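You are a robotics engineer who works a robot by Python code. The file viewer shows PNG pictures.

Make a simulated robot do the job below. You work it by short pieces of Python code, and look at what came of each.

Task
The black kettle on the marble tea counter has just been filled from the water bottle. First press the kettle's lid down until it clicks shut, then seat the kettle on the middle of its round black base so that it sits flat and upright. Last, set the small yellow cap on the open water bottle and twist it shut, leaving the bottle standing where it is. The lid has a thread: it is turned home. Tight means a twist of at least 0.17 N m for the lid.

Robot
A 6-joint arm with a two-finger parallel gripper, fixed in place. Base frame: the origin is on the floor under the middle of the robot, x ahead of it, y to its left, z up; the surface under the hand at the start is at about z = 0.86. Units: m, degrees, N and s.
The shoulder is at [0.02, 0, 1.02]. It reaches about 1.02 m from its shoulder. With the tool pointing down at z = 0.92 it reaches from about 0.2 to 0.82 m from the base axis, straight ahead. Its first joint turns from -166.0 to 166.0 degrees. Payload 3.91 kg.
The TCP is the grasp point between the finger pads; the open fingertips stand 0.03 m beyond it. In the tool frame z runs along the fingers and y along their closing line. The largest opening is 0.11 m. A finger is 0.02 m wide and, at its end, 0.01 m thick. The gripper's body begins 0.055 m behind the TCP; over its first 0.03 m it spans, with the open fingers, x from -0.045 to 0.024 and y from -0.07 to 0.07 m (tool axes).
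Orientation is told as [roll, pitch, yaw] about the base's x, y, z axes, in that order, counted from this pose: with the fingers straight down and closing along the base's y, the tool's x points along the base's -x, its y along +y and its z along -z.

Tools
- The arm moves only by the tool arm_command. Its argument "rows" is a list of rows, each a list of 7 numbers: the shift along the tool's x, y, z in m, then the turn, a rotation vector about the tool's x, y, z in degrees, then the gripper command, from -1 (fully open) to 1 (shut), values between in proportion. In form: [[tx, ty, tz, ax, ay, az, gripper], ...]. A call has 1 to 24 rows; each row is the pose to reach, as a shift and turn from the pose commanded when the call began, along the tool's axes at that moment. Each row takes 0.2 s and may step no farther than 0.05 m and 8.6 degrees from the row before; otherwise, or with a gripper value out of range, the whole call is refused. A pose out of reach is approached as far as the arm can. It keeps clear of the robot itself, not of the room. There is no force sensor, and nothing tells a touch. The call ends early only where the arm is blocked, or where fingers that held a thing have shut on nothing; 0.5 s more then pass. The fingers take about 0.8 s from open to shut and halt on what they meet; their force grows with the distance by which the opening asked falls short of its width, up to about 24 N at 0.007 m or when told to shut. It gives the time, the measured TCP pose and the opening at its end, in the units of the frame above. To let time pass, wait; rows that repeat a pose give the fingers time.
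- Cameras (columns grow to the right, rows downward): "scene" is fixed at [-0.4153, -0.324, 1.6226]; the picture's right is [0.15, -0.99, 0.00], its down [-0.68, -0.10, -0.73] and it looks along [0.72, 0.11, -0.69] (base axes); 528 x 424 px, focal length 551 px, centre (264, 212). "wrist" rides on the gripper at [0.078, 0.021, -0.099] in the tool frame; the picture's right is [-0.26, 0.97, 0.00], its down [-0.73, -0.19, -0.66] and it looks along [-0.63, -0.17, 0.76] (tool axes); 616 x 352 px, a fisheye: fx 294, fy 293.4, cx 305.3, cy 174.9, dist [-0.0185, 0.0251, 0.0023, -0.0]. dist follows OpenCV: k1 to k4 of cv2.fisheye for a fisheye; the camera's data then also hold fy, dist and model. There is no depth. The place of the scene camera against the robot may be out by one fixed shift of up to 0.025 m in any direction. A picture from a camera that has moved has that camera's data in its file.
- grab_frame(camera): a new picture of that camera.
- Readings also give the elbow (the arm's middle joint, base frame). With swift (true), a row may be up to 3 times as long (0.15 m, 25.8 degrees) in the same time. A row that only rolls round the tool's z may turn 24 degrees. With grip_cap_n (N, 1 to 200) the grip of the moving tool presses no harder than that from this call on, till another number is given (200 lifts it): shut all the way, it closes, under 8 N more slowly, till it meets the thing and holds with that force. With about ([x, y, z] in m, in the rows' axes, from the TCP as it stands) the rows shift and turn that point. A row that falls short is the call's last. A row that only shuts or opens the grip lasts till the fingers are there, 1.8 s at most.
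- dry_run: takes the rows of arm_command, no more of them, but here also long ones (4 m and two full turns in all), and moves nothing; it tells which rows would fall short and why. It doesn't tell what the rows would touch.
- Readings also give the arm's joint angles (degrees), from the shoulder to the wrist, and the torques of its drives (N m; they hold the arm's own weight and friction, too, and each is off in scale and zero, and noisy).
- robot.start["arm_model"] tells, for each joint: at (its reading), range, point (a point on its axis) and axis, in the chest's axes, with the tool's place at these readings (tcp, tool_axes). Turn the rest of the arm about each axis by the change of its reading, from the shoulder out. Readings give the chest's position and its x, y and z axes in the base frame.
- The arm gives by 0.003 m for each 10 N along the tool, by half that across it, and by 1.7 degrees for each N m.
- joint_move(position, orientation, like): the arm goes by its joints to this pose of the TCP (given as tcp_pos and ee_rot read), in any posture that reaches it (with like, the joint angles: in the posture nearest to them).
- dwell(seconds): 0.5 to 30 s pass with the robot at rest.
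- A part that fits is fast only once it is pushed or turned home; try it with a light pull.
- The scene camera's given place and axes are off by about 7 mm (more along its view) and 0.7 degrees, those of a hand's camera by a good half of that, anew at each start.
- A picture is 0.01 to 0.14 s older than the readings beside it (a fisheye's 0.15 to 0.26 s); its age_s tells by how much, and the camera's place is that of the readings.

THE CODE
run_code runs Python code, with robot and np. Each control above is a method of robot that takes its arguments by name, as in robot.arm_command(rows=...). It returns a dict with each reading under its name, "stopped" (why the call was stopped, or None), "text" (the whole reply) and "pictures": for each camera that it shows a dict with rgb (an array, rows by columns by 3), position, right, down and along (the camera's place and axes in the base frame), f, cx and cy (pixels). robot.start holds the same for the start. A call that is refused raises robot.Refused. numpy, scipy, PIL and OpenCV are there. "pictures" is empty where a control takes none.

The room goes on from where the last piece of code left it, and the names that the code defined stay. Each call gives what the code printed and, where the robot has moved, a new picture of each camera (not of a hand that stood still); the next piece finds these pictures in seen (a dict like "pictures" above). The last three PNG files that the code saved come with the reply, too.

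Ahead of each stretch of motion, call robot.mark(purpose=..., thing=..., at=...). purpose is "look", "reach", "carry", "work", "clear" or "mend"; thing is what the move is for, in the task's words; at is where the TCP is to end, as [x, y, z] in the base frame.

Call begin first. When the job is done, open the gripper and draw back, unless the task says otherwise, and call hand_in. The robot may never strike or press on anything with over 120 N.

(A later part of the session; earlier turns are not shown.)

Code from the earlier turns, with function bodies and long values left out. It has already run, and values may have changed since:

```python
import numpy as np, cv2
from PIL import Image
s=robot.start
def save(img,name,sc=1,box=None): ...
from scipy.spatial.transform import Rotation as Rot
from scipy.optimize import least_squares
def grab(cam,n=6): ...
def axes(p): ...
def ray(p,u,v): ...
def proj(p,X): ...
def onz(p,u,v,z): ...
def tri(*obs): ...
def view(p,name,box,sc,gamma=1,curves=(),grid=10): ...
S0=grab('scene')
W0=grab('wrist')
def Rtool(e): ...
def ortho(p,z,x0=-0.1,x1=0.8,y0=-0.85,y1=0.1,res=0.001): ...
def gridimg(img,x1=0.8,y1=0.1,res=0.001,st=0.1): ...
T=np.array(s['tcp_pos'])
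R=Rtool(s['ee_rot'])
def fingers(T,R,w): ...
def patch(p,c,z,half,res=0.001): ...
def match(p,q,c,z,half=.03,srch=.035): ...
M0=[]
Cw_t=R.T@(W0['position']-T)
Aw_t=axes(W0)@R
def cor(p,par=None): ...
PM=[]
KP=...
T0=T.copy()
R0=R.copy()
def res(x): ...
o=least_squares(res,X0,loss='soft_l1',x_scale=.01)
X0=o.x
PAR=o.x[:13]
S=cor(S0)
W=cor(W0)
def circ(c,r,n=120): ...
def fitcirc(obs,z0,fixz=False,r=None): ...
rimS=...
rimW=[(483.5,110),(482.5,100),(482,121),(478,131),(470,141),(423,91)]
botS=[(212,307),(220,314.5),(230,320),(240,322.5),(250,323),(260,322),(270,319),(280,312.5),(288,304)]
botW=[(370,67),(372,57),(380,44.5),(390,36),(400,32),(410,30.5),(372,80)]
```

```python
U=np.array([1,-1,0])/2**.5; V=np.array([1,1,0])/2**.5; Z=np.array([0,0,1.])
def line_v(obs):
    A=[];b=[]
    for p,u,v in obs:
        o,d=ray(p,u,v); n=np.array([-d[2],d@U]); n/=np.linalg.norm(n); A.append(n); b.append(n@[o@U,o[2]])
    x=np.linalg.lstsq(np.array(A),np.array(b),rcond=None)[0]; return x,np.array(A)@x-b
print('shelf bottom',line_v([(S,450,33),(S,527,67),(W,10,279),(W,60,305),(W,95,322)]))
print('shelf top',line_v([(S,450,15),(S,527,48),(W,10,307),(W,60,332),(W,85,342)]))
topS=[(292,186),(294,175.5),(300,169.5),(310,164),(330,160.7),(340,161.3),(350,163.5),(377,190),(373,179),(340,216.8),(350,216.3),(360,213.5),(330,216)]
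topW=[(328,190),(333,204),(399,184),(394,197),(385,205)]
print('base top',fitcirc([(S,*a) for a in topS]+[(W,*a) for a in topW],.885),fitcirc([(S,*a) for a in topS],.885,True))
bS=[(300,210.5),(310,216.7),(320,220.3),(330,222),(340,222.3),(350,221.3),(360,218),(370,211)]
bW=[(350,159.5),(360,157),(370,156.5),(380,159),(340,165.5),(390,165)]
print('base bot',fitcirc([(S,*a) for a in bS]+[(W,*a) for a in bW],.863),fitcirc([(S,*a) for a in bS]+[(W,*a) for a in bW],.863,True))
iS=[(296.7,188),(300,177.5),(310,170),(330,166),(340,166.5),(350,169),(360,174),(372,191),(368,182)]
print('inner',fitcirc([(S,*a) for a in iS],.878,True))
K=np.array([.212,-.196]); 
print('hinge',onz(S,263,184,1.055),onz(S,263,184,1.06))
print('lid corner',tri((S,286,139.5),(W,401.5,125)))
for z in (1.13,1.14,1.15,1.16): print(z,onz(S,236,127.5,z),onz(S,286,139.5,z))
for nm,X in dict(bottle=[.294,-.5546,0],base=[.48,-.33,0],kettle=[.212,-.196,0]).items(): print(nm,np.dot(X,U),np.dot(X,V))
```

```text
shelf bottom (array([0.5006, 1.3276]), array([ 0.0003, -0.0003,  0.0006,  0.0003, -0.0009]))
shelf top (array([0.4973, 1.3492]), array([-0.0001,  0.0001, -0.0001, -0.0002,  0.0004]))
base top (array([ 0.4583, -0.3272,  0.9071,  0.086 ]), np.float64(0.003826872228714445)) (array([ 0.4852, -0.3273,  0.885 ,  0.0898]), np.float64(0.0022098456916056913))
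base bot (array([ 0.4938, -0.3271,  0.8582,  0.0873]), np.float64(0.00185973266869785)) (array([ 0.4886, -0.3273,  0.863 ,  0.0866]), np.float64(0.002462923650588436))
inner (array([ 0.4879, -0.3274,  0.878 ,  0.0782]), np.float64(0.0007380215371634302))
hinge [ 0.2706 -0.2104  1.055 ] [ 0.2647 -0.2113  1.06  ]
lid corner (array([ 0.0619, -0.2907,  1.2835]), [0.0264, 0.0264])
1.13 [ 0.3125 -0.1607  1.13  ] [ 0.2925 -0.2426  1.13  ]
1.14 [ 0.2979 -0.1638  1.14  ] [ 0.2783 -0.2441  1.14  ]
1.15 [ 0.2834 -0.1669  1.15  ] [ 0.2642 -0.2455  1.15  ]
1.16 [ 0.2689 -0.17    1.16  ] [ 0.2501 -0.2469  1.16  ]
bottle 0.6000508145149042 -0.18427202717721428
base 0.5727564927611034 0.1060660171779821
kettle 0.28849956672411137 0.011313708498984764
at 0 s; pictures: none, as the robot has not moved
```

```python
from scipy.spatial.transform import Slerp, RotationSpline
from scipy.interpolate import CubicSpline, PchipInterpolator
AM=s['arm_model']; CH=np.array([0,0,1.02])
AP=np.array(AM['point'])+CH; AA=np.array(AM['axis']); Q0=np.array(AM['at']); RNG=np.array(AM['range'])
def fk(q):
    Rr=np.eye(3); t=np.zeros(3); pts=[];axs=[]
    for i in range(7):
        pts.append(Rr@AP[i]+t); axs.append(Rr@AA[i])
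        if i==2: continue
        Ri=Rot.from_rotvec(AA[i]/np.linalg.norm(AA[i])*np.radians(q[i]-Q0[i])).as_matrix()
        t=Rr@(AP[i]-Ri@AP[i])+t; Rr=Rr@Ri
    return Rr@(np.array(AM['tcp'])+CH)+t, Rr@np.array(AM['tool_axes']).T, np.array(pts), np.array(axs)
def jac(q):
    T,R,P,A=fk(q); return np.r_[np.cross(A,T-P).T,A.T]
def ik(T,R,q):
    q=np.array(q,float)
    for i in range(60):
        t,r,P,A=fk(q); e=np.r_[T-t,Rot.from_matrix(R@r.T).as_rotvec()]
        if np.linalg.norm(e)<1e-5: break
        J=np.r_[np.cross(A,t-P).T,A.T]; d=np.degrees(J.T@np.linalg.solve(J@J.T+1e-5*np.eye(6),e)); q+=d*min(1,15/np.abs(d).max())
    return q
def spheres(q,w=.11):
    T,R,P,A=fk(q); L=[]
    for a in np.linspace(0,1,9): L.append(('fore',P[3]+(P[5]-P[3])*a,.065-.012*a))
    L.append(('wrist',P[5],.056))
    for z in(-.17,-.14,-.12): L.append(('flange',T+R@[0,0,z],.044))
    for y in(-.05,-.025,0,.025,.05):
        for x in(-.025,.005):
            for z in(-.073,-.10): L.append(('body',T+R@[x,y,z],.023))
    L.append(('cam',T+R@[.087,.025,-.112],.027)); L.append(('cam',T+R@[.06,.012,-.135],.015))
    for sg in(-1,1):
        for z in np.linspace(-.05,.022,6): L.append(('finger',T+R@[0,sg*(w/2+.005),z],.009))
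    return L
def clear(q,w=.11):
    best={}
    for n,c,r in spheres(q,w):
        u,v,z=c@U,c@V,c[2]
        ds={'shelf':np.hypot(max(.497-u,0),max(1.325-z,0))-r,'Lwall':np.hypot(max(.21-u,0),max(.26-v,0))-r,'Rwall':np.hypot(max(.15-u,0),max(v+.40,0))-r,'back':.78-u-r,'top':np.hypot(max(.21-u,0),max(z-.862,0))-r}
        for k,d in ds.items():
            if k not in best or d<best[k][0]: best[k]=(round(float(d),3),n)
    return best
CMD=dict(T=np.array([.0635,-.3637,1.283]),R=Rtool([-.1,0,0]),g=-1.); LAST=s
def path(wps,v=.18,w=35,n=None,ease=True):
    """wps: [(T,R,g)]; smooth curve from the commanded pose"""
    Ts=np.array([CMD['T']]+[a[0] for a in wps],float); Rs=Rot.from_matrix([CMD['R']]+[a[1] for a in wps]); gs=[CMD['g']]+[a[2] for a in wps]
    dt=np.maximum(np.maximum(np.linalg.norm(np.diff(Ts,axis=0),axis=1)/v,np.degrees((Rs[:-1].inv()*Rs[1:]).magnitude())/w),.02)
    t=np.r_[0,np.cumsum(dt)]; ta=min(.5,t[-1]) if ease else 1e-6
    n=n or max(1,int(np.ceil((t[-1]+ta)/.2)))
    tt=np.linspace(0,t[-1]+ta,n*20+1); vel=np.minimum(1,np.minimum(tt,tt[-1]-tt)/ta+1e-9); ss=np.r_[0,np.cumsum((vel[1:]+vel[:-1])/2)]; ss=np.clip(ss[20::20]/ss[-1]*t[-1],0,t[-1])
    P=PchipInterpolator(t,Ts)(ss); RR=Slerp(t,Rs)(ss).as_matrix(); G=np.interp(ss,t,gs)
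    return list(zip(P,RR,G))
def check(ps,q=None,verbose=True):
    q=LAST['joint angles'] if q is None else q; Q=[];best={}
    for T,R,g in ps:
        q=ik(T,R,q);Q.append(q)
        for k,d in clear(q,.055*(1-g)).items():
            if k not in best or d[0]<best[k][0]: best[k]=d
    Q=np.array(Q)
    if verbose: print(len(ps),'rows; qmin',Q.min(0).round(),'qmax',Q.max(0).round(),'end',q.round(),best)
    return Q
def torows(ps): return [list(map(float,np.r_[CMD['R'].T@(T-CMD['T']),Rot.from_matrix(CMD['R'].T@R).as_rotvec(degrees=True),np.clip(g,-1,1)])) for T,R,g in ps]
LOG=[]
def go(ps,**kw):
    global LAST
    for i in range(0,len(ps),24):
        c=ps[i:i+24]; r=robot.arm_command(rows=torows(c),**kw); LAST=r
        CMD.update(T=np.array(c[-1][0]),R=np.array(c[-1][1]),g=float(c[-1][2]))
        LOG.append((dict(CMD),r))
        e=np.array(r['tcp_pos'])-CMD['T']; er=Rot.from_matrix(Rtool(r['ee_rot'])@CMD['R'].T).as_rotvec(degrees=True)
        print('t',r['time'],r['tcp_pos'],r['ee_rot'],'w',r['width'],'err mm',(e*1e3).round(1),'deg',er.round(2),'\n  q',r['joint angles'],'tau',r['joint torques'])
        if r['stopped']: print('STOPPED',r['text']); break
    return r
def gw(w): return 1-w/.055
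ps=path([(np.array([.28,-.29,1.225]),Rtool([0,0,77]),-1)])
check(ps); print(robot.dry_run(rows=torows(ps))['text'])
```

```text
14 rows; qmin [  48.   -2.    0.   79.   -0.   93. -125.] qmax [ 83.   3.   0.  85.   0. 101. -84.] end [  48.    3.    0.   85.    0.   93. -125.] {'shelf': (0.026, 'body'), 'Lwall': (0.196, 'body'), 'Rwall': (0.119, 'cam'), 'back': (0.309, 'body'), 'top': (0.332, 'finger')}
every row is in reach
at 0 s; pictures: scene, wrist
```

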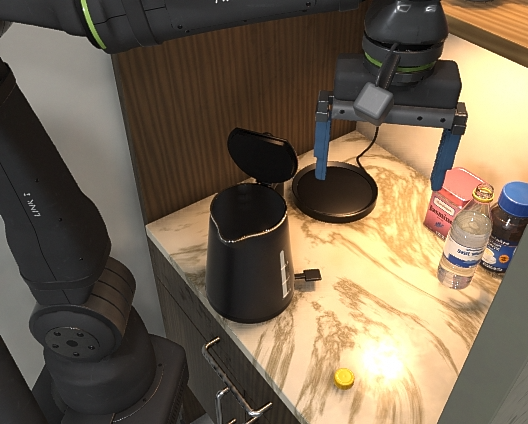

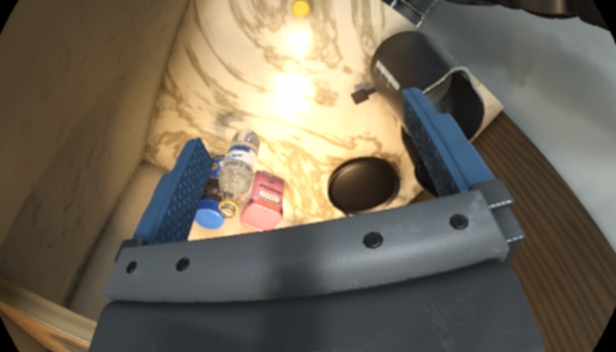

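```python
tgt=np.array([.268,-.29,1.22])
robot.mark(purpose='reach',thing="kettle's lid",at=tgt.tolist())
go(path([(tgt,Rtool([0,0,77]),-1)]))
def snap():
    a=grab('scene');b=grab('wrist')
    for p in(a,b): p['T']=np.array(LAST['tcp_pos']);p['R']=Rtool(LAST['ee_rot']);p['w']=LAST['width'];p['cmd']=dict(CMD)
    return a,b
S1,W1=snap()
view(W1,'a.png',(150,0,480,260),4,.55,grid=20)
view(S1,'b.png',(160,0,528,330),3.5,.6,grid=20)
```

```text
t 3.5 [0.2688, -0.2891, 1.2194] [0.2, 0.1, 77.1] w 0.1099 err mm [ 0.8  0.9 -0.6] deg [-0.05  0.22  0.1 ] 
  q [49.3, 1.5, 0.0, 86.5, -0.2, 92.0, -126.3] tau [0.74, -9.62, -0.23, -9.82, 0.03, -0.11, 0.03]
at 3 s; pictures: scene, wrist, a.png, b.png
```

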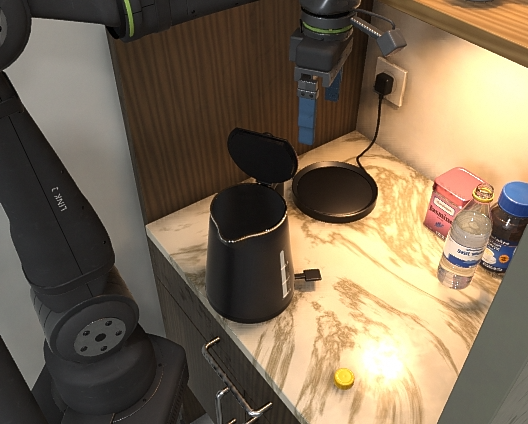

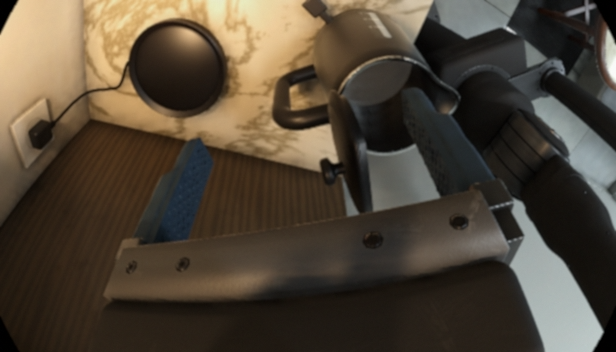

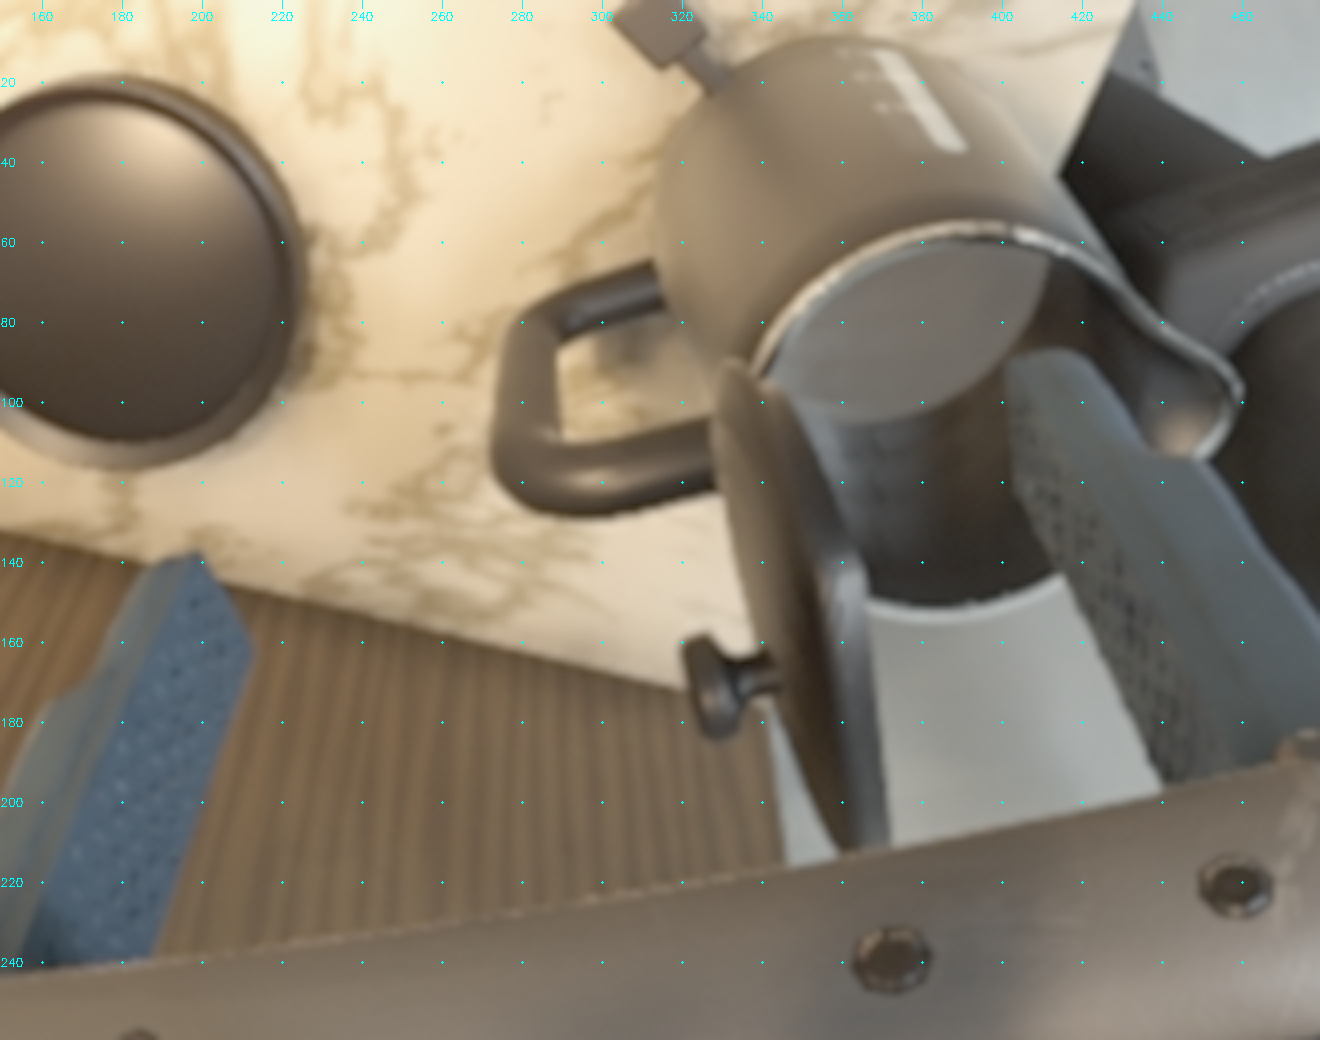

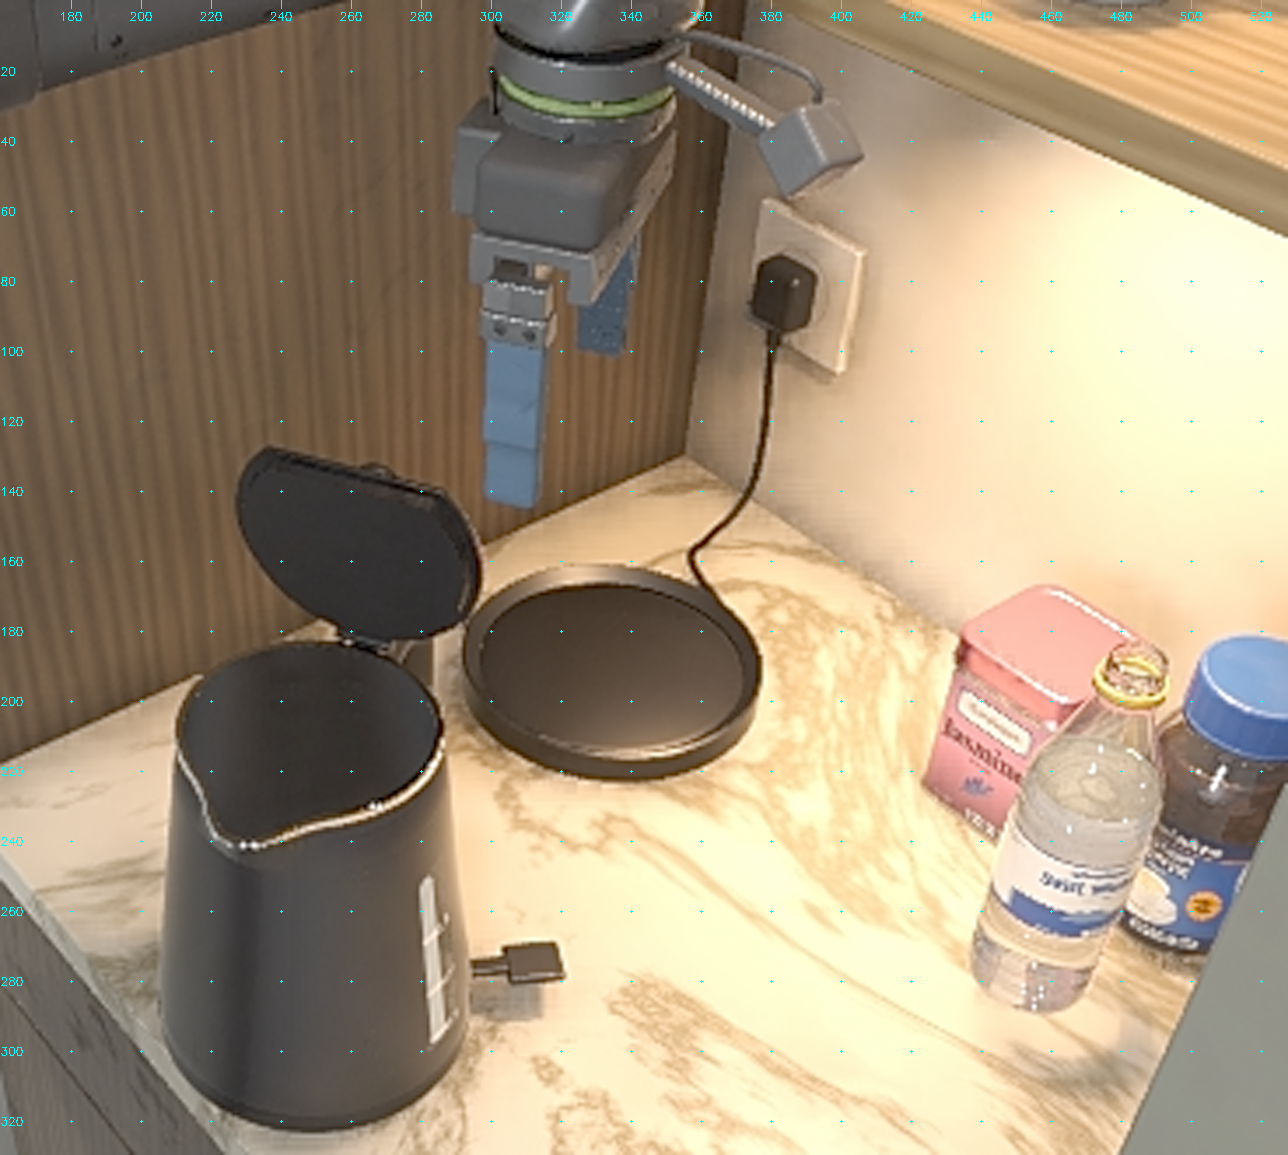

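```python
def addmatches(p,q,xr=(0.03,.7),yr=(-.65,-.05),thr=.8,srch=.012):
    n=0;D=[]; P=cor(p);Q=cor(q);z=PAR[12]
    for x in np.arange(*xr,.035):
        for y in np.arange(*yr,.035):
            m=match(P,Q,(x,y),z,half=.025,srch=srch)
            if m and m[1]>thr and patch(Q,(x,y),z,.025)[1][...,0].min()>90:
                PM.append((p,proj(P,[x,y,z])[0],q,proj(Q,[x+m[0][0],y+m[0][1],z])[0])); D.append(m[0])
    if D: print(len(D),np.mean(D,0),np.std(D,0))
addmatches(S1,W1); addmatches(W0,W1)
T1,R1=W1['T'],W1['R']
KP+=[(S1,T1+R1@[0,.063,.03],(305.5,143.8),1),(S1,T1+R1@[0,-.055,.03],(331,100.5),1)]
def solve():
    global X0,PAR
    o=least_squares(res,X0,loss='soft_l1',x_scale=.01); X0=o.x; PAR=o.x[:13]; print(o.x, o.cost,len(o.fun), np.sqrt(np.diag(np.linalg.inv(o.jac.T@o.jac)))); print(res(o.x)[2*len(PM):].round(1))
solve()
S=cor(S1);W=cor(W0);Wb=cor(W1)
print('spout',tri((S,228,241),(W,462,67),(Wb,459.5,98)))
print('switch',tri((S,312.5,274),(W,359.5,96),(Wb,314.5,5)))
rimB=[(340,88),(350,74),(360,66.5),(380,57),(400,56),(380,154),(370,152.5),(390,154.3),(400,153),(410,150)]
print('rim',fitcirc([(S,*a) for a in rimS]+[(W,*a) for a in rimW]+[(Wb,*a) for a in rimB],1.05))
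botB=[(312.5,50),(320,31),(340,14.5),(360,8.7),(380,10)]
print('bot',fitcirc([(S,*a) for a in botS]+[(W,*a) for a in botW]+[(Wb,*a) for a in botB],.865))
print('lid corner',tri((S,286,139.5),(Wb,359,141)))
print('knob top',tri((S,268,131.5),(Wb,329,176)))
```

```text
8 [0.0067 0.0004] [0.0005 0.0004]
4 [0.0064 0.    ] [0.0005 0.0003]
[ 0.0071  0.01    0.0022 -0.0127  0.001   0.0043  0.0004  0.0005 -0.0028
  0.0025 -0.0068  0.0032  0.8562  0.0224  0.0252  0.0459 -0.0633] 26.447677638576558 138 [0.0028 0.0016 0.0023 0.0012 0.0022 0.0028 0.0004 0.0006 0.0011 0.0014
 0.0022 0.0028 0.0024 0.0009 0.0004 0.0005 0.001 ]
[ 0.5 -0.3 -0.7 -0.3 -1.4 -0.2 -0.3 -1.1  0.4  0.1 -0.7 -1.5 -1.  -0.4
 -0.4  0.5 -0.   0.3  0.3  0.3 -0.   0.   0.1 -0.2 -0.1 -0.2  0.3  0.4
  0.5  0.7  0.1 -1.4  0.1  0.5  0.1  0.2 -0.9  0.4 -1.1  0.5 -0.6 -0.8]
spout (array([ 0.1369, -0.1761,  1.0556]), [0.0019, 0.0018, 0.0002])
switch (array([ 0.2446, -0.3011,  0.8812]), [0.0004, 0.001, 0.0009])
rim (array([ 0.2146, -0.1929,  1.0526,  0.0604]), np.float64(0.0025423866512827714))
bot (array([ 0.2144, -0.1922,  0.8619,  0.0783]), np.float64(0.003243464045939448))
lid corner (array([ 0.2496, -0.2456,  1.1608]), [0.0011, 0.0011])
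knob top (array([ 0.2853, -0.2142,  1.1466]), [0.0017, 0.0017])
at 3 s; pictures: none, as the robot has not moved
```

```python
def rays(p,uv):
    uv=np.atleast_2d(np.array(uv,float))
    if p.get('model')=='fisheye':
        x=(uv[:,0]-p['cx'])/p['f']; y=(uv[:,1]-p['cy'])/p['fy']; td=np.hypot(x,y)+1e-12; k=p['dist']; t=td.copy()
        for i in range(5): t-= (t*(1+k[0]*t**2+k[1]*t**4+k[2]*t**6+k[3]*t**8)-td)/(1+3*k[0]*t**2+5*k[1]*t**4+7*k[2]*t**6)
        d=np.c_[np.sin(t)*x/td,np.sin(t)*y/td,np.cos(t)]
    else:
        d=np.c_[(uv[:,0]-p['cx'])/p['f'],(uv[:,1]-p['cy'])/p['f'],np.ones(len(uv))]; d/=np.linalg.norm(d,axis=1)[:,None]
    return np.array(p['position'],float), d@axes(p)
def onzs(p,uv,z):
    o,d=rays(p,uv); return o+d*((z-o[2])/d[:,2])[:,None]
def match(p,q,c,z,half=.03,srch=.035,lo=60):
    a,ca=patch(p,c,z,half); b,cb=patch(q,c,z,half+srch)
    k=int(srch*1000); cb=cb[k:-k,k:-k]
    for cc in(ca,cb):
        if cc[...,0].min()<max(lo,.5*np.median(cc[...,0])) or (cc[...,0]-cc[...,2]).min()<-3: return None
    r=cv2.matchTemplate(b,a,cv2.TM_CCOEFF_NORMED); i,j=np.unravel_index(r.argmax(),r.shape)
    if min(i,j)==0 or max(i,j)==r.shape[0]-1: return None
    di=.5*(r[i-1,j]-r[i+1,j])/(r[i-1,j]-2*r[i,j]+r[i+1,j]); dj=.5*(r[i,j-1]-r[i,j+1])/(r[i,j-1]-2*r[i,j]+r[i,j+1])
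    return np.array([i+di,j+dj])*.001-srch, r.max()
PICS={'S':S1,'W0':W0,'W1':W1}; DP={'W0':np.zeros(6),'W1':np.zeros(6)}
def cam(n,par=None,dp=None):
    q=cor(PICS[n],par); dp=(DP if dp is None else dp).get(n)
    if dp is not None:
        Rr=Rot.from_rotvec(dp[3:]).as_matrix(); Tt=PICS[n]['T']
        q['position']=Tt+dp[:3]+Rr@(q['position']-Tt)
        for k in('right','down','along'): q[k]=Rr@q[k]
        q['T']=Tt+dp[:3]; q['R']=Rr@PICS[n]['R']
    return q
MM={}
def addm(a,b,thr=.78,srch=.012,xr=(0.0,.7),yr=(-.7,0)):
    P=cam(a);Q=cam(b);z=PAR[12];L=[]
    for x in np.arange(*xr,.03):
        for y in np.arange(*yr,.03):
            u,v=np.dot([x,y,0],U),np.dot([x,y,0],V)
            if not(.235<u<.76 and -.38<v<.235): continue
            m=match(P,Q,(x,y),z,half=.022,srch=srch)
            if m and m[1]>thr: L.append([x,y,*m[0]])
    if len(L)<2: print(a,b,'none'); return
    L=np.array(L); L=L[np.linalg.norm(L[:,2:]-np.median(L[:,2:],0),axis=1)<.005]; zz=np.full(len(L),z)
    MM[a,b]=(proj(P,np.c_[L[:,:2],zz]),proj(Q,np.c_[L[:,:2]+L[:,2:],zz])); print(a,b,len(L),L[:,2:].mean(0),L[:,2:].std(0))
addm('S','W0');addm('S','W1');addm('W0','W1')
view(W1,'a.png',(115,5,245,130),8,.5)
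view(S1,'b.png',(280,145,395,235),9,.5)
save(gridimg(ortho(cam('W1'),PAR[12])),'c.png')
```

```text
S W0 71 [0.0002 0.0002] [0.0011 0.0011]
S W1 9 [0.0001 0.0001] [0.0005 0.0002]
W0 W1 8 [ 0.0008 -0.0002] [0.0009 0.001 ]
at 3 s; pictures: a.png, b.png, c.png
```

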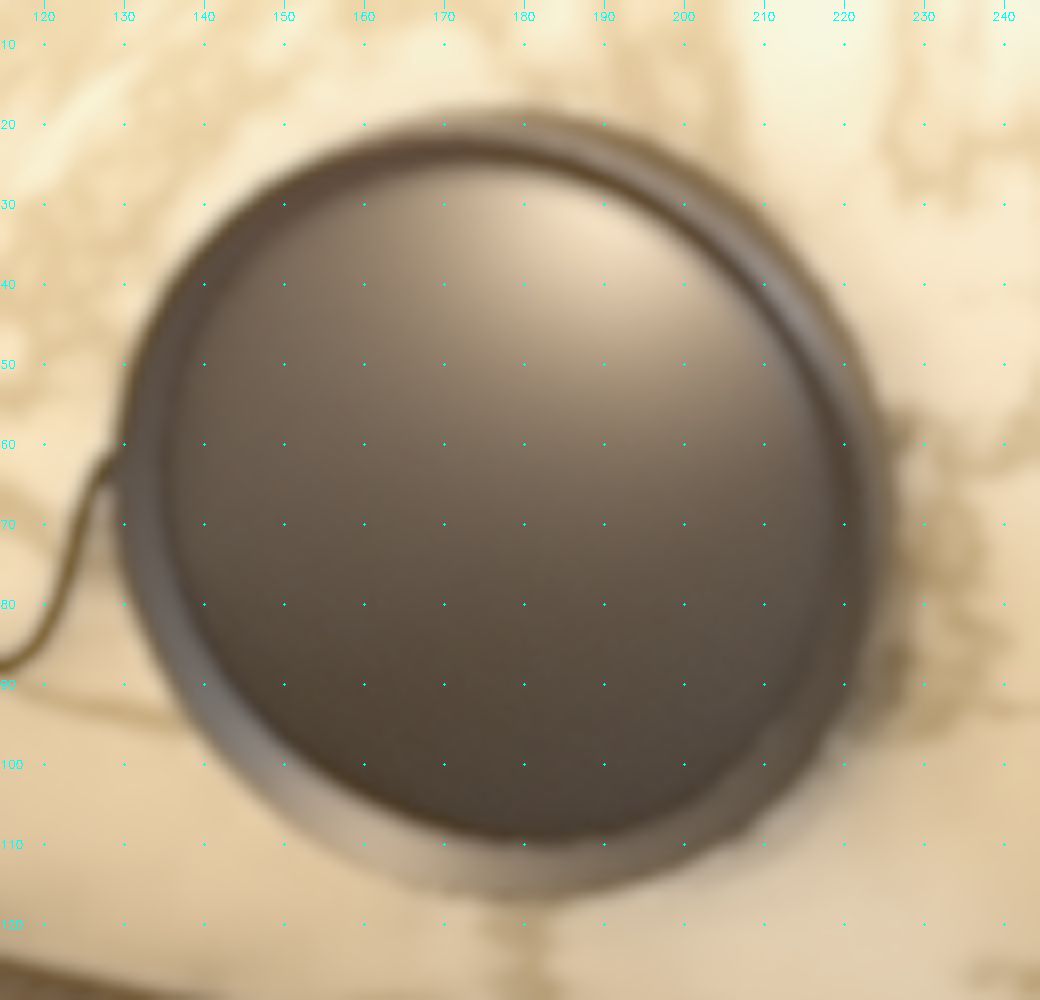

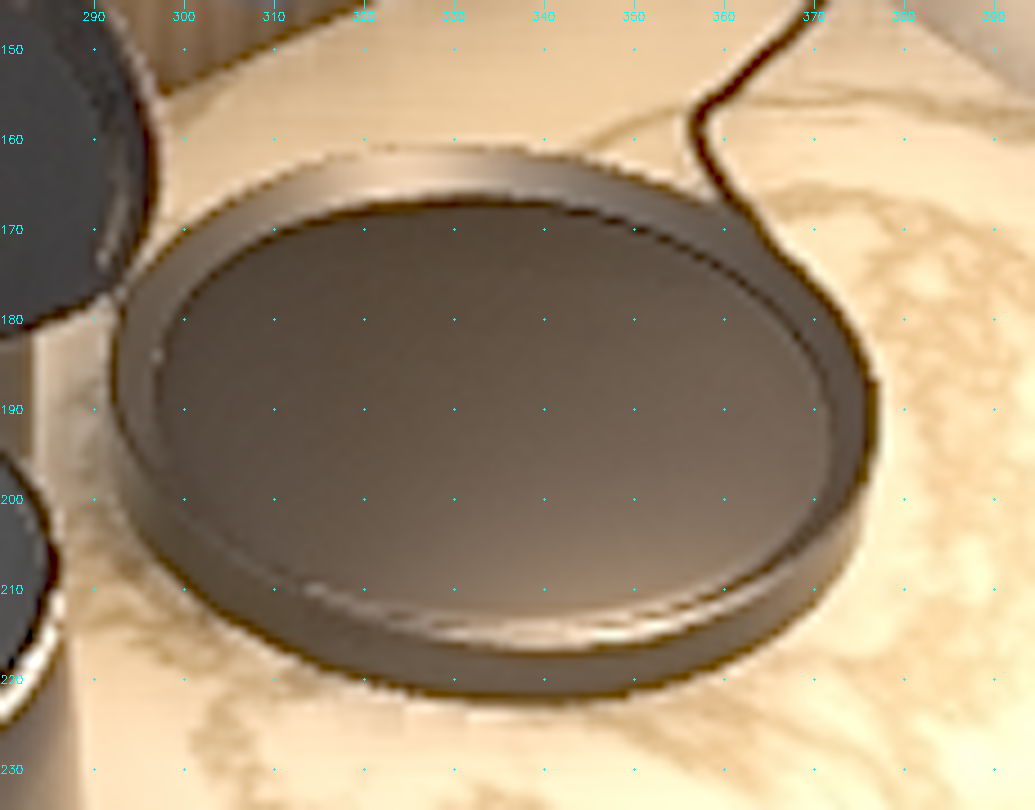

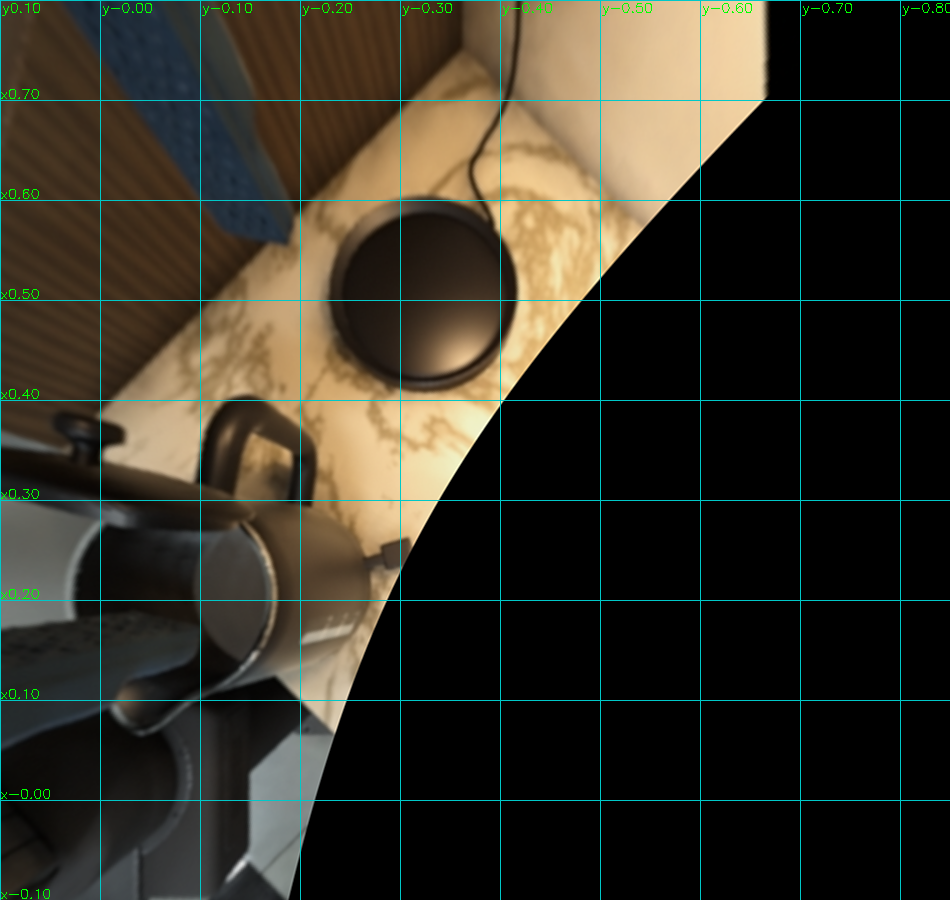

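```python
CIRC={'rim':([.214,-.193,1.053,.06],{'S':rimS,'W0':rimW[:5],'W1':[(340,85.5),(350,72.5),(360,64.5),(380,56),(400,55),(380,155),(370,153.8),(390,155.3),(400,154.3),(410,151)]}),
 'bot':([.214,-.193,.865,.077],{'S':botS,'W0':botW[:6],'W1':[(340,14.8),(360,8.7),(350,10.7),(370,8.7),(320,31.5)]}),
 'bin':([.49,-.325,.875,.078],{'S':iS,'W1':[(135,62),(136,72),(140,84.7),(150,97.3),(160,104.3),(170,108.5),(180,110.3),(190,109.5),(200,105.5)]}),
 'btop':([.49,-.325,.883,.088],{'S':[(291.7,186),(300,169),(310,164),(330,160.7),(340,161.3),(350,163.5),(377,190),(373,179),(340,216.8),(350,216.3),(360,213.5),(330,216)],'W1':[(130,53),(140,34.3),(150,26),(129,68),(132,82),(140,97),(150,107),(160,113),(170,116),(180,117.2),(190,116),(200,112.5)]}),
 'bbot':([.49,-.325,.86,.088],{'S':bS,'W0':bW,'W1':[(180,18),(190,19.3),(200,23.3),(210,30.7),(220,44.5),(226,65)]})}
PTS={'spout':([.137,-.176,1.056],{'S':(228,241),'W0':(462,67),'W1':(459.5,98)}),'switch':([.244,-.3,.881],{'S':(312.5,274),'W0':(359.5,96),'W1':(314.5,5)}),
 'cord':([.63,-.37,.86],{'S':(357,158.5),'W1':(87,92)})}
del PTS['cord']
KP2=[('S','W0',[.01,.055,.03],(325,180),1),('S','W0',[.01,-.055,.03],(431.5,190.3),1),('W0','W0',[.01,.055,.03],(401,89),1.5),('W0','W0',[.01,-.055,.03],(199,137),1.5),('W0','W0',[-.01,-.055,.03],(212.5,162),2),
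 ('S','W1',[0,.063,.03],(305.5,143.8),1),('S','W1',[0,-.055,.03],(331,100.5),1)]
SCR=X0[13:17].copy(); ZPRI=[.86,.005]
def BA(verbose=True):
    global PAR,SCR
    dn=list(DP);cn=list(CIRC);pn=list(PTS)
    x0=np.r_[PAR,SCR,np.concatenate([DP[k] for k in dn]),np.concatenate([CIRC[k][0] for k in cn]),np.concatenate([PTS[k][0] for k in pn])]
    def un(x):
        i=17; dp={};cc={};pp={}
        for k in dn: dp[k]=x[i:i+6];i+=6
        for k in cn: cc[k]=x[i:i+4];i+=4
        for k in pn: pp[k]=x[i:i+3];i+=3
        return x[:13],x[13:17],dp,cc,pp
    def f(x,d=False):
        par,scr,dp,cc,pp=un(x); C={n:cam(n,par,dp) for n in PICS}; r={}
        for (a,b),(ua,ub) in MM.items(): r[a,b]=((proj(C[b],onzs(C[a],ua,par[12]))-ub)/.7).ravel()
        r['kp']=np.concatenate([(proj(C[n],C[m]['T']+C[m]['R']@np.array(X))[0]-uv)/sg for n,m,X,uv,sg in KP2])
        xs,a,b,c=scr; L=[]
        for y,w,sc in [(-b,(131,266.7),(442.5,119.8)),(-a,(182,264),(419.4,118)),(a,(372.7,239.8),None),(b,(458.6,221.3),(341.7,111.3))]:
            X=C['W0']['T']+C['W0']['R']@[xs,y,c]; L+=list(proj(C['W0'],X)[0]-w)
            if sc: L+=list((proj(C['S'],X)[0]-sc)/.6)
        r['scr']=np.array(L)
        for k in cn:
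            c=cc[k]
            for n,uv in CIRC[k][1].items():
                P=onzs(C[n],uv,c[2]); e=P[:,:2]-c[:2]; rr=np.linalg.norm(e,axis=1); nn=np.c_[e/rr[:,None],np.zeros(len(e))]
                P0=c[:3]+nn*c[3]; p0=proj(C[n],P0); tg=proj(C[n],P0+1e-4*np.cross(Z,nn))-p0; tg/=np.linalg.norm(tg,axis=1)[:,None]; dd=np.array(uv)-p0
                r[k,n]=(dd[:,0]*tg[:,1]-dd[:,1]*tg[:,0])/.7
        for k in pn: r[k]=np.concatenate([(proj(C[n],pp[k])[0]-uv)/1. for n,uv in PTS[k][1].items()])
        r['pri']=np.r_[par[0:3]/.015,par[3:6]/.009,par[6:9]/.003,par[9:12]/.006,(par[12]-ZPRI[0])/ZPRI[1],(xs-.024)/.002]
        for k in dn: r[k]=dp[k]/np.r_[[.0005]*3,[.002]*3]
        return r if d else np.concatenate(list(r.values()))
    o=least_squares(f,x0,loss='soft_l1',x_scale=.01,max_nfev=40); par,scr,dp,cc,pp=un(o.x); sd=un(np.sqrt(np.diag(np.linalg.pinv(o.jac.T@o.jac))))
    PAR=par.copy();SCR=scr.copy();DP.update(dp)
    for k in cn: CIRC[k]=(cc[k],CIRC[k][1]); print(k,cc[k],sd[3][k])
    for k in pn: PTS[k]=(pp[k],PTS[k][1]); print(k,pp[k],sd[4][k])
    print(PAR,sd[0]); print({k:round(float(np.sqrt(np.mean(v**2))),1) for k,v in f(o.x,True).items()})
BA()
def planeview(p,o,a,b,ar,br,name,res=.00025,gamma=.5,st=.02):
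    A=np.arange(*ar,res);B=np.arange(br[1],br[0],-res); BB,AAa=np.meshgrid(B,A,indexing='ij')
    uv=proj(p,o+AAa.reshape(-1,1)*a+BB.reshape(-1,1)*b).astype(np.float32)
    im=cv2.remap(p.get('rgbf',p['rgb']).astype(np.float32),uv[:,0].reshape(BB.shape),uv[:,1].reshape(BB.shape),cv2.INTER_CUBIC).clip(0,255)
    im=np.ascontiguousarray((255*(im/255)**gamma).astype(np.uint8))
    for x in np.arange(np.ceil(ar[0]/st)*st,ar[1],st):
        c=int(round((x-ar[0])/res)); cv2.putText(im,'%.3f'%x,(c-16,12),0,.4,(0,255,255),1)
        for y in np.arange(np.ceil(br[0]/st)*st,br[1],st):
            r=int(round((br[1]-y)/res)); cv2.circle(im,(c,r),2,(0,255,255),-1); cv2.putText(im,'%.3f'%y,(0,r+4),0,.4,(0,255,255),1)
    Image.fromarray(im).save(name)
K=np.r_[(CIRC['rim'][0][:2]+CIRC['bot'][0][:2])/2,0]
h=K-PTS['spout'][0]*[1,1,0]; print(K,np.degrees(np.arctan2(h[1],h[0])))
S=cam('S');Wb=cam('W1')
X,_=tri((S,286,139.5),(Wb,359,141)); X2=onz(S,236,127.5,X[2]); print(X,X2,np.degrees(np.arctan2(*(X2-X)[[1,0]]))-90)
print(tri((S,268,131.5),(Wb,329,176)))
hd=np.radians(-13); h=np.array([np.cos(hd),np.sin(hd),0]); 
planeview(Wb,K,h,Z,(-.1,.17),(.85,1.19),'a.png',res=.0003)
```

```text
rim [ 0.2165 -0.1932  1.0509  0.0609] [0.0012 0.0012 0.0018 0.0005]
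bot [ 0.2148 -0.1931  0.8594  0.0772] [0.0016 0.0013 0.0034 0.0011]
bin [ 0.4939 -0.3266  0.8747  0.079 ] [0.0036 0.0017 0.0039 0.001 ]
btop [ 0.4971 -0.3258  0.8766  0.0905] [0.0039 0.0017 0.0039 0.0008]
bbot [ 0.493  -0.3275  0.8603  0.0866] [0.0037 0.0018 0.0029 0.0024]
spout [ 0.1378 -0.1766  1.0549] [0.0013 0.0016 0.0023]
switch [ 0.2453 -0.3021  0.8802] [0.0019 0.0015 0.0038]
[ 0.0074  0.0116  0.0027 -0.0119 -0.0014  0.0039  0.0008  0.0006 -0.002
  0.0016 -0.0036  0.0035  0.8548] [0.0029 0.002  0.0025 0.0019 0.0028 0.003  0.0004 0.0006 0.0012 0.0024
 0.003  0.0028 0.0026]
{('S', 'W0'): 0.7, ('S', 'W1'): 0.3, ('W0', 'W1'): 0.8, 'kp': 0.8, 'scr': 0.2, ('rim', 'S'): 0.8, ('rim', 'W0'): 1.1, ('rim', 'W1'): 1.4, ('bot', 'S'): 0.2, ('bot', 'W0'): 0.5, ('bot', 'W1'): 0.9, ('bin', 'S'): 0.3, ('bin', 'W1'): 0.3, ('btop', 'S'): 0.8, ('btop', 'W1'): 0.6, ('bbot', 'S'): 1.0, ('bbot', 'W0'): 0.7, ('bbot', 'W1'): 0.4, 'spout': 0.7, 'switch': 0.3, 'pri': 0.7, 'W0': 0.4, 'W1': 0.4}
[ 0.2157 -0.1932  0.    ] -12.023521858369046
[ 0.2496 -0.2461  1.1608] [ 0.2698 -0.1675  1.1608] -14.385256678416454
(array([ 0.2853, -0.2148,  1.1466]), [0.0018, 0.0018])
at 3 s; pictures: a.png
```

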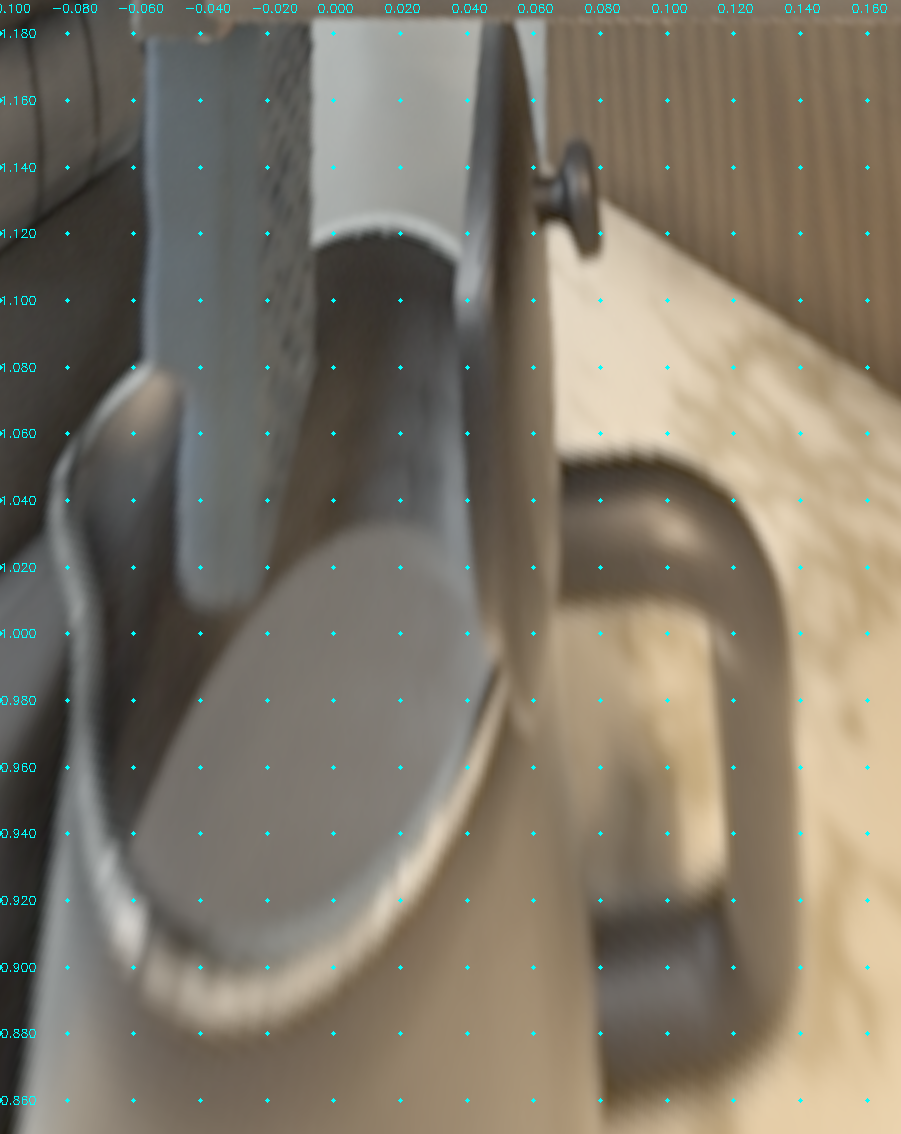

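```python
tv=np.cross(Z,h)
def kp(s_,t_,z_): return K+s_*h+t_*tv+z_*Z
def taus(n=10):
    A=np.array([robot.grab_frame(camera='scene')['joint torques'] for i in range(n)]); return A.mean(0),A.std(0)
try: print(taus())
except Exception as e: print('no torque',e)
Rl=Rtool([0,0,77])
wp=[(kp(.102,-.02,1.213),Rl,1),(kp(.101,0,1.165),Rl,1)]
for a in np.linspace(80,154,7):
    f=(a-80)/80
    wp.append((kp(.065+.076*np.cos(np.radians(a))+.009-.006*f,0,1.055+.076*np.sin(np.radians(a))+.03-.001*(1-f)),Rl,1))
ps=path(wp,v=.065)
ps=[(a,b,1. if i>=1 else 0.) for i,(a,b,g) in enumerate(ps)]
check(ps)
robot.mark(purpose='work',thing="kettle's lid",at=ps[-1][0].tolist())
go(ps)
S2,W2=snap()
view(W2,'a.png',(150,0,480,260),4,.55,grid=20)
view(S2,'b.png',(180,100,340,330),5,.5,grid=20)
```

```text
no torque 'joint torques'
21 rows; qmin [  36.  -11.    0.   87.    0.   79. -126.] qmax [  49.    1.    0.  112.    0.   92. -113.] end [  45.  -11.    0.  112.    0.   79. -122.] {'shelf': (0.035, 'body'), 'Lwall': (0.121, 'body'), 'Rwall': (0.274, 'cam'), 'back': (0.318, 'body'), 'top': (0.225, 'finger')}
t 6.5 [0.2843, -0.2078, 1.1608] [0.0, 0.2, 77.0] w 0.0001 err mm [ 68.5 -14.6  42.6] deg [-0.19  0.04  0.  ] 
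  q [38.0, -3.8, 0.0, 99.8, -0.3, 84.0, -115.0] tau [0.12, -6.61, -0.3, -10.25, -0.15, -0.03, 0.01]
at 7 s; pictures: scene, wrist, a.png, b.png
```

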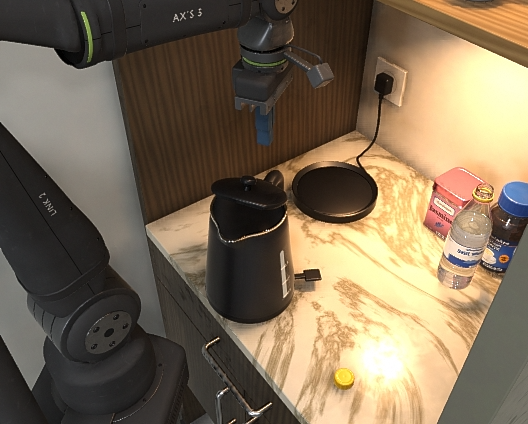

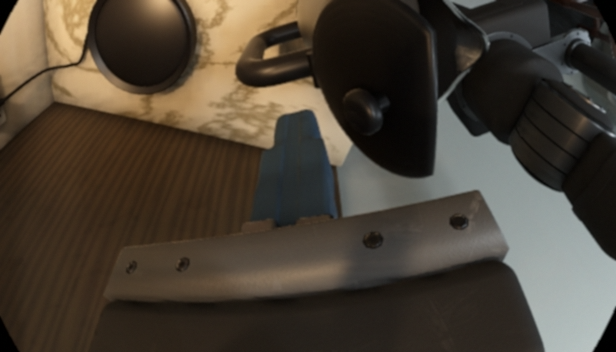

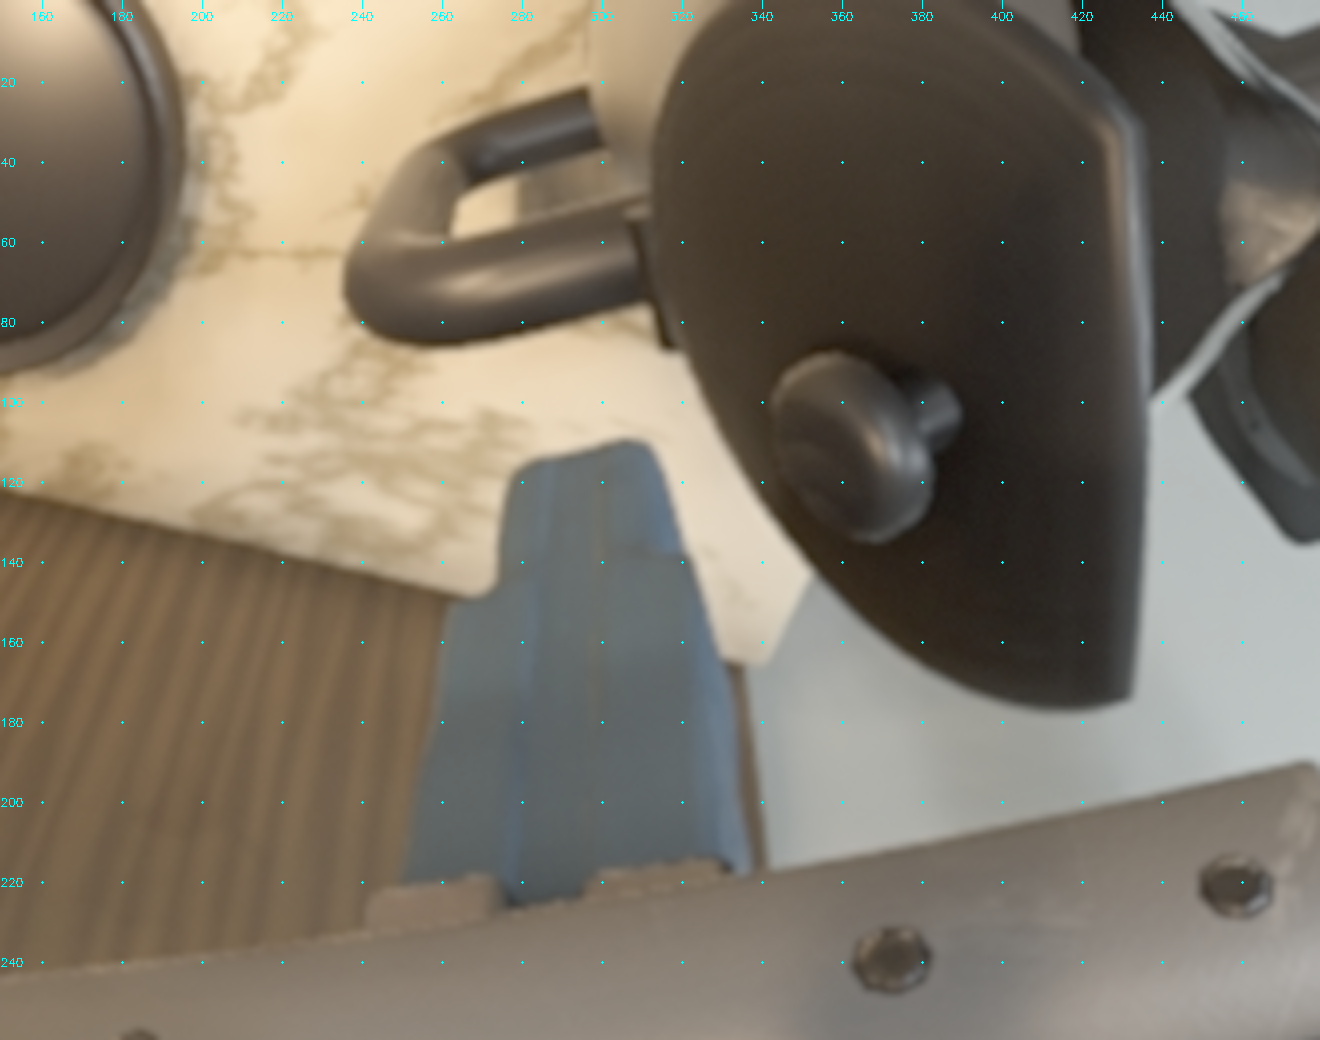

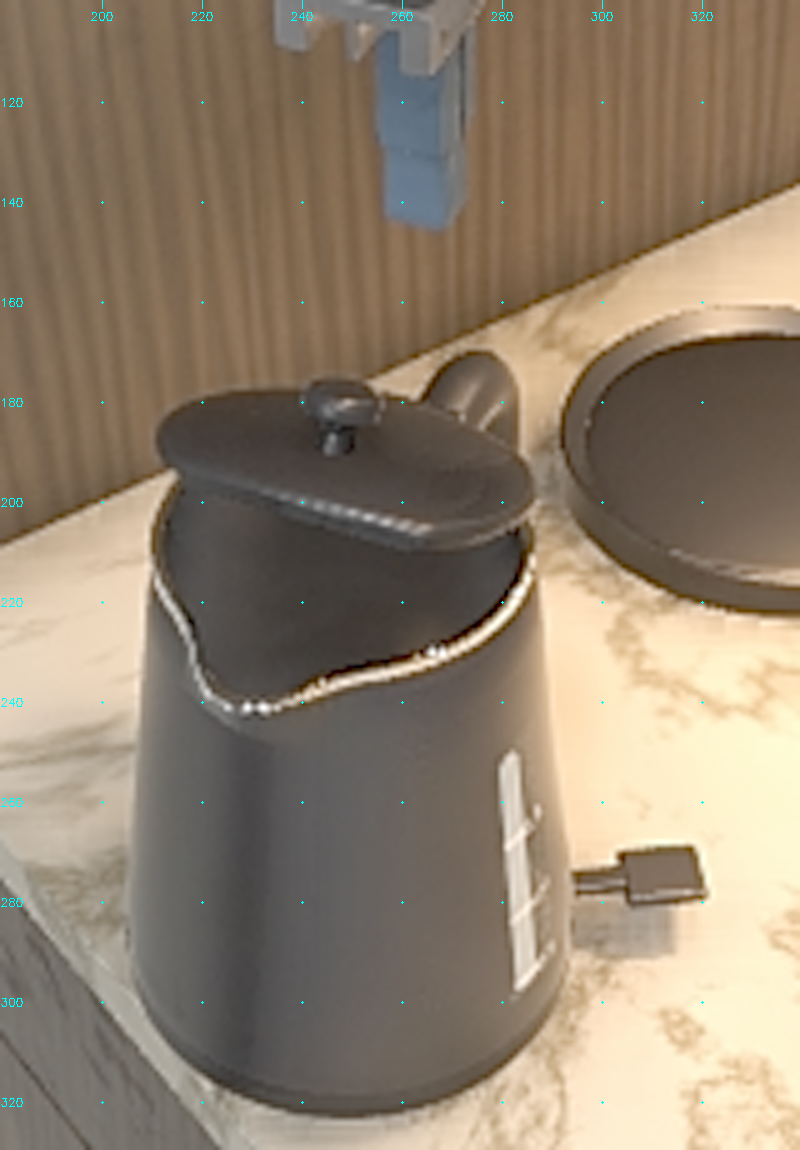

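```python
print(LAST['text']); print(LAST.keys())
for i,p in enumerate(ps): print(i+1,p[0])
r=robot.grab_frame(camera='scene'); print(r['text'])
PICS['W2']=W2; DP['W2']=np.zeros(6)
Wc=cam('W2');S=cam('S')
def kc(X): return np.array([(X-K)@h,(X-K)@tv,X[2]])
X,e=tri((S,248,178.5),(Wc,359,112)); print(kc(X),e)
X,e=tri((S,264,207),(Wc,431,31)); print(kc(X),e)
X,e=tri((S,215,194),(Wc,432,174)); print(kc(X),e)
print(kc(np.array(LAST['tcp_pos'])))
```

```text
time: 6.5
tcp_pos: [0.2843, -0.2078, 1.1608]
ee_rot: [0.0, 0.2, 77.0]
width: 0.0001
joint angles: [38.0, -3.8, 0.0, 99.8, -0.3, 84.0, -115.0]
joint torques: [0.12, -6.61, -0.3, -10.25, -0.15, -0.03, 0.01]
elbow: [-0.0255, 0.0358, 1.4389]
out of reach, approached as far as the arm can: row 14 (row 14: the arm would meet the robot's body; short by 0.011 m and 0.0 degrees)
joints allow a turn about the tool's z of: [280.0, -50.0]
chest position: [-0.0001, 0.0004, 1.0204]
chest axes: [[1.0, 0.0, 0.0], [0.0, 1.0, 0.0], [0.0, 0.0, 1.0]]
dict_keys(['stopped', 'text', 'time', 'tcp_pos', 'ee_rot', 'width', 'joint angles', 'joint torques', 'elbow', 'out of reach, approached as far as the arm can', "joints allow a turn about the tool's z of", 'chest position', 'chest axes', 'pictures'])
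1 [ 0.2704 -0.2874  1.22  ]
2 [ 0.2773 -0.2799  1.2198]
3 [ 0.2874 -0.2686  1.2192]
4 [ 0.2968 -0.2578  1.2181]
5 [ 0.3041 -0.2482  1.2165]
6 [ 0.309  -0.24    1.2145]
7 [ 0.3111 -0.2333  1.2113]
8 [ 0.3124 -0.2274  1.2008]
9 [ 0.3134 -0.2224  1.1857]
10 [ 0.314  -0.2182  1.1713]
11 [ 0.3122 -0.2149  1.1626]
12 [ 0.2986 -0.2123  1.1589]
13 [ 0.2859 -0.2094  1.16  ]
14 [ 0.2734 -0.2065  1.159 ]
15 [ 0.2611 -0.2036  1.1562]
16 [ 0.2495 -0.201   1.1512]
17 [ 0.2387 -0.1985  1.1445]
18 [ 0.229  -0.1962  1.1361]
19 [ 0.2213 -0.1945  1.1269]
20 [ 0.2171 -0.1935  1.1205]
21 [ 0.2158 -0.1932  1.1182]
taken
[0.0381 0.0202 1.0792] [0.0057, 0.0057]
[-0.0181 -0.0294  1.0805] [0.0049, 0.0049]
[-0.0128  0.0615  1.0914] [0.0206, 0.0206]
[0.0702 0.0012 1.1608]
at 7 s; pictures: none, as the robot has not moved
```

```python
CMD['T']=np.array([.2843,-.2083,1.1605])
print({k:v for k,v in W2.items() if k not in('rgb','rgbf')}); print(seen['wrist']['position'])
def lidmodel(ang,H=(.065,1.055)):
    a=np.radians(ang); out=[]
    for c,r in(((0,0,1.056),.059),((-.0065,0,1.079),.0115)):
        P=circ(c,r); P[:,0]=np.maximum(P[:,0],-.043); ds=P[:,0]-H[0];dz=P[:,2]-H[1]
        out.append(np.array([kp(H[0]+x*np.cos(a)+z*np.sin(a),t,H[1]-x*np.sin(a)+z*np.cos(a)) for x,t,z in zip(ds,P[:,1],dz)]))
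    return np.vstack(out)
cs=[np.vstack([circ(CIRC[k][0][:3],CIRC[k][0][3]) for k in('rim','bot','bin')]),lidmodel(20),lidmodel(40),fingers(W2['T'],W2['R'],0)]
view(Wc,'a.png',(80,0,500,260),3,.55,cs,grid=20)
S2c=cor(S2)
view(S2c,'b.png',(180,100,390,330),5,.5,cs,grid=20)
```

```text
{'position': array([ 0.2483, -0.2805,  1.2604]), 'right': array([-0.8828,  0.4698,  0.0012]), 'down': array([0.3571, 0.6695, 0.6514]), 'along': array([ 0.3052,  0.5754, -0.7588]), 'f': 294.0, 'cx': 305.3, 'cy': 174.9, 'fy': 293.4, 'dist': array([-0.0185,  0.0251,  0.0023, -0.    ]), 'model': 'fisheye', 'age_s': 0.176, 'T': array([ 0.2843, -0.2078,  1.1608]), 'R': array([[-0.2249, -0.9744, -0.0008],
       [-0.9744,  0.225 , -0.0034],
       [ 0.0035,  0.    , -1.    ]]), 'w': 0.0001, 'cmd': {'T': array([ 0.2158, -0.1932,  1.1182]), 'R': array([[-0.225 , -0.9744,  0.    ],
       [-0.9744,  0.225 ,  0.    ],
       [-0.    ,  0.    , -1.    ]]), 'g': 1.0}}
[ 0.2483 -0.2805  1.2604]
at 7 s; pictures: a.png, b.png
```

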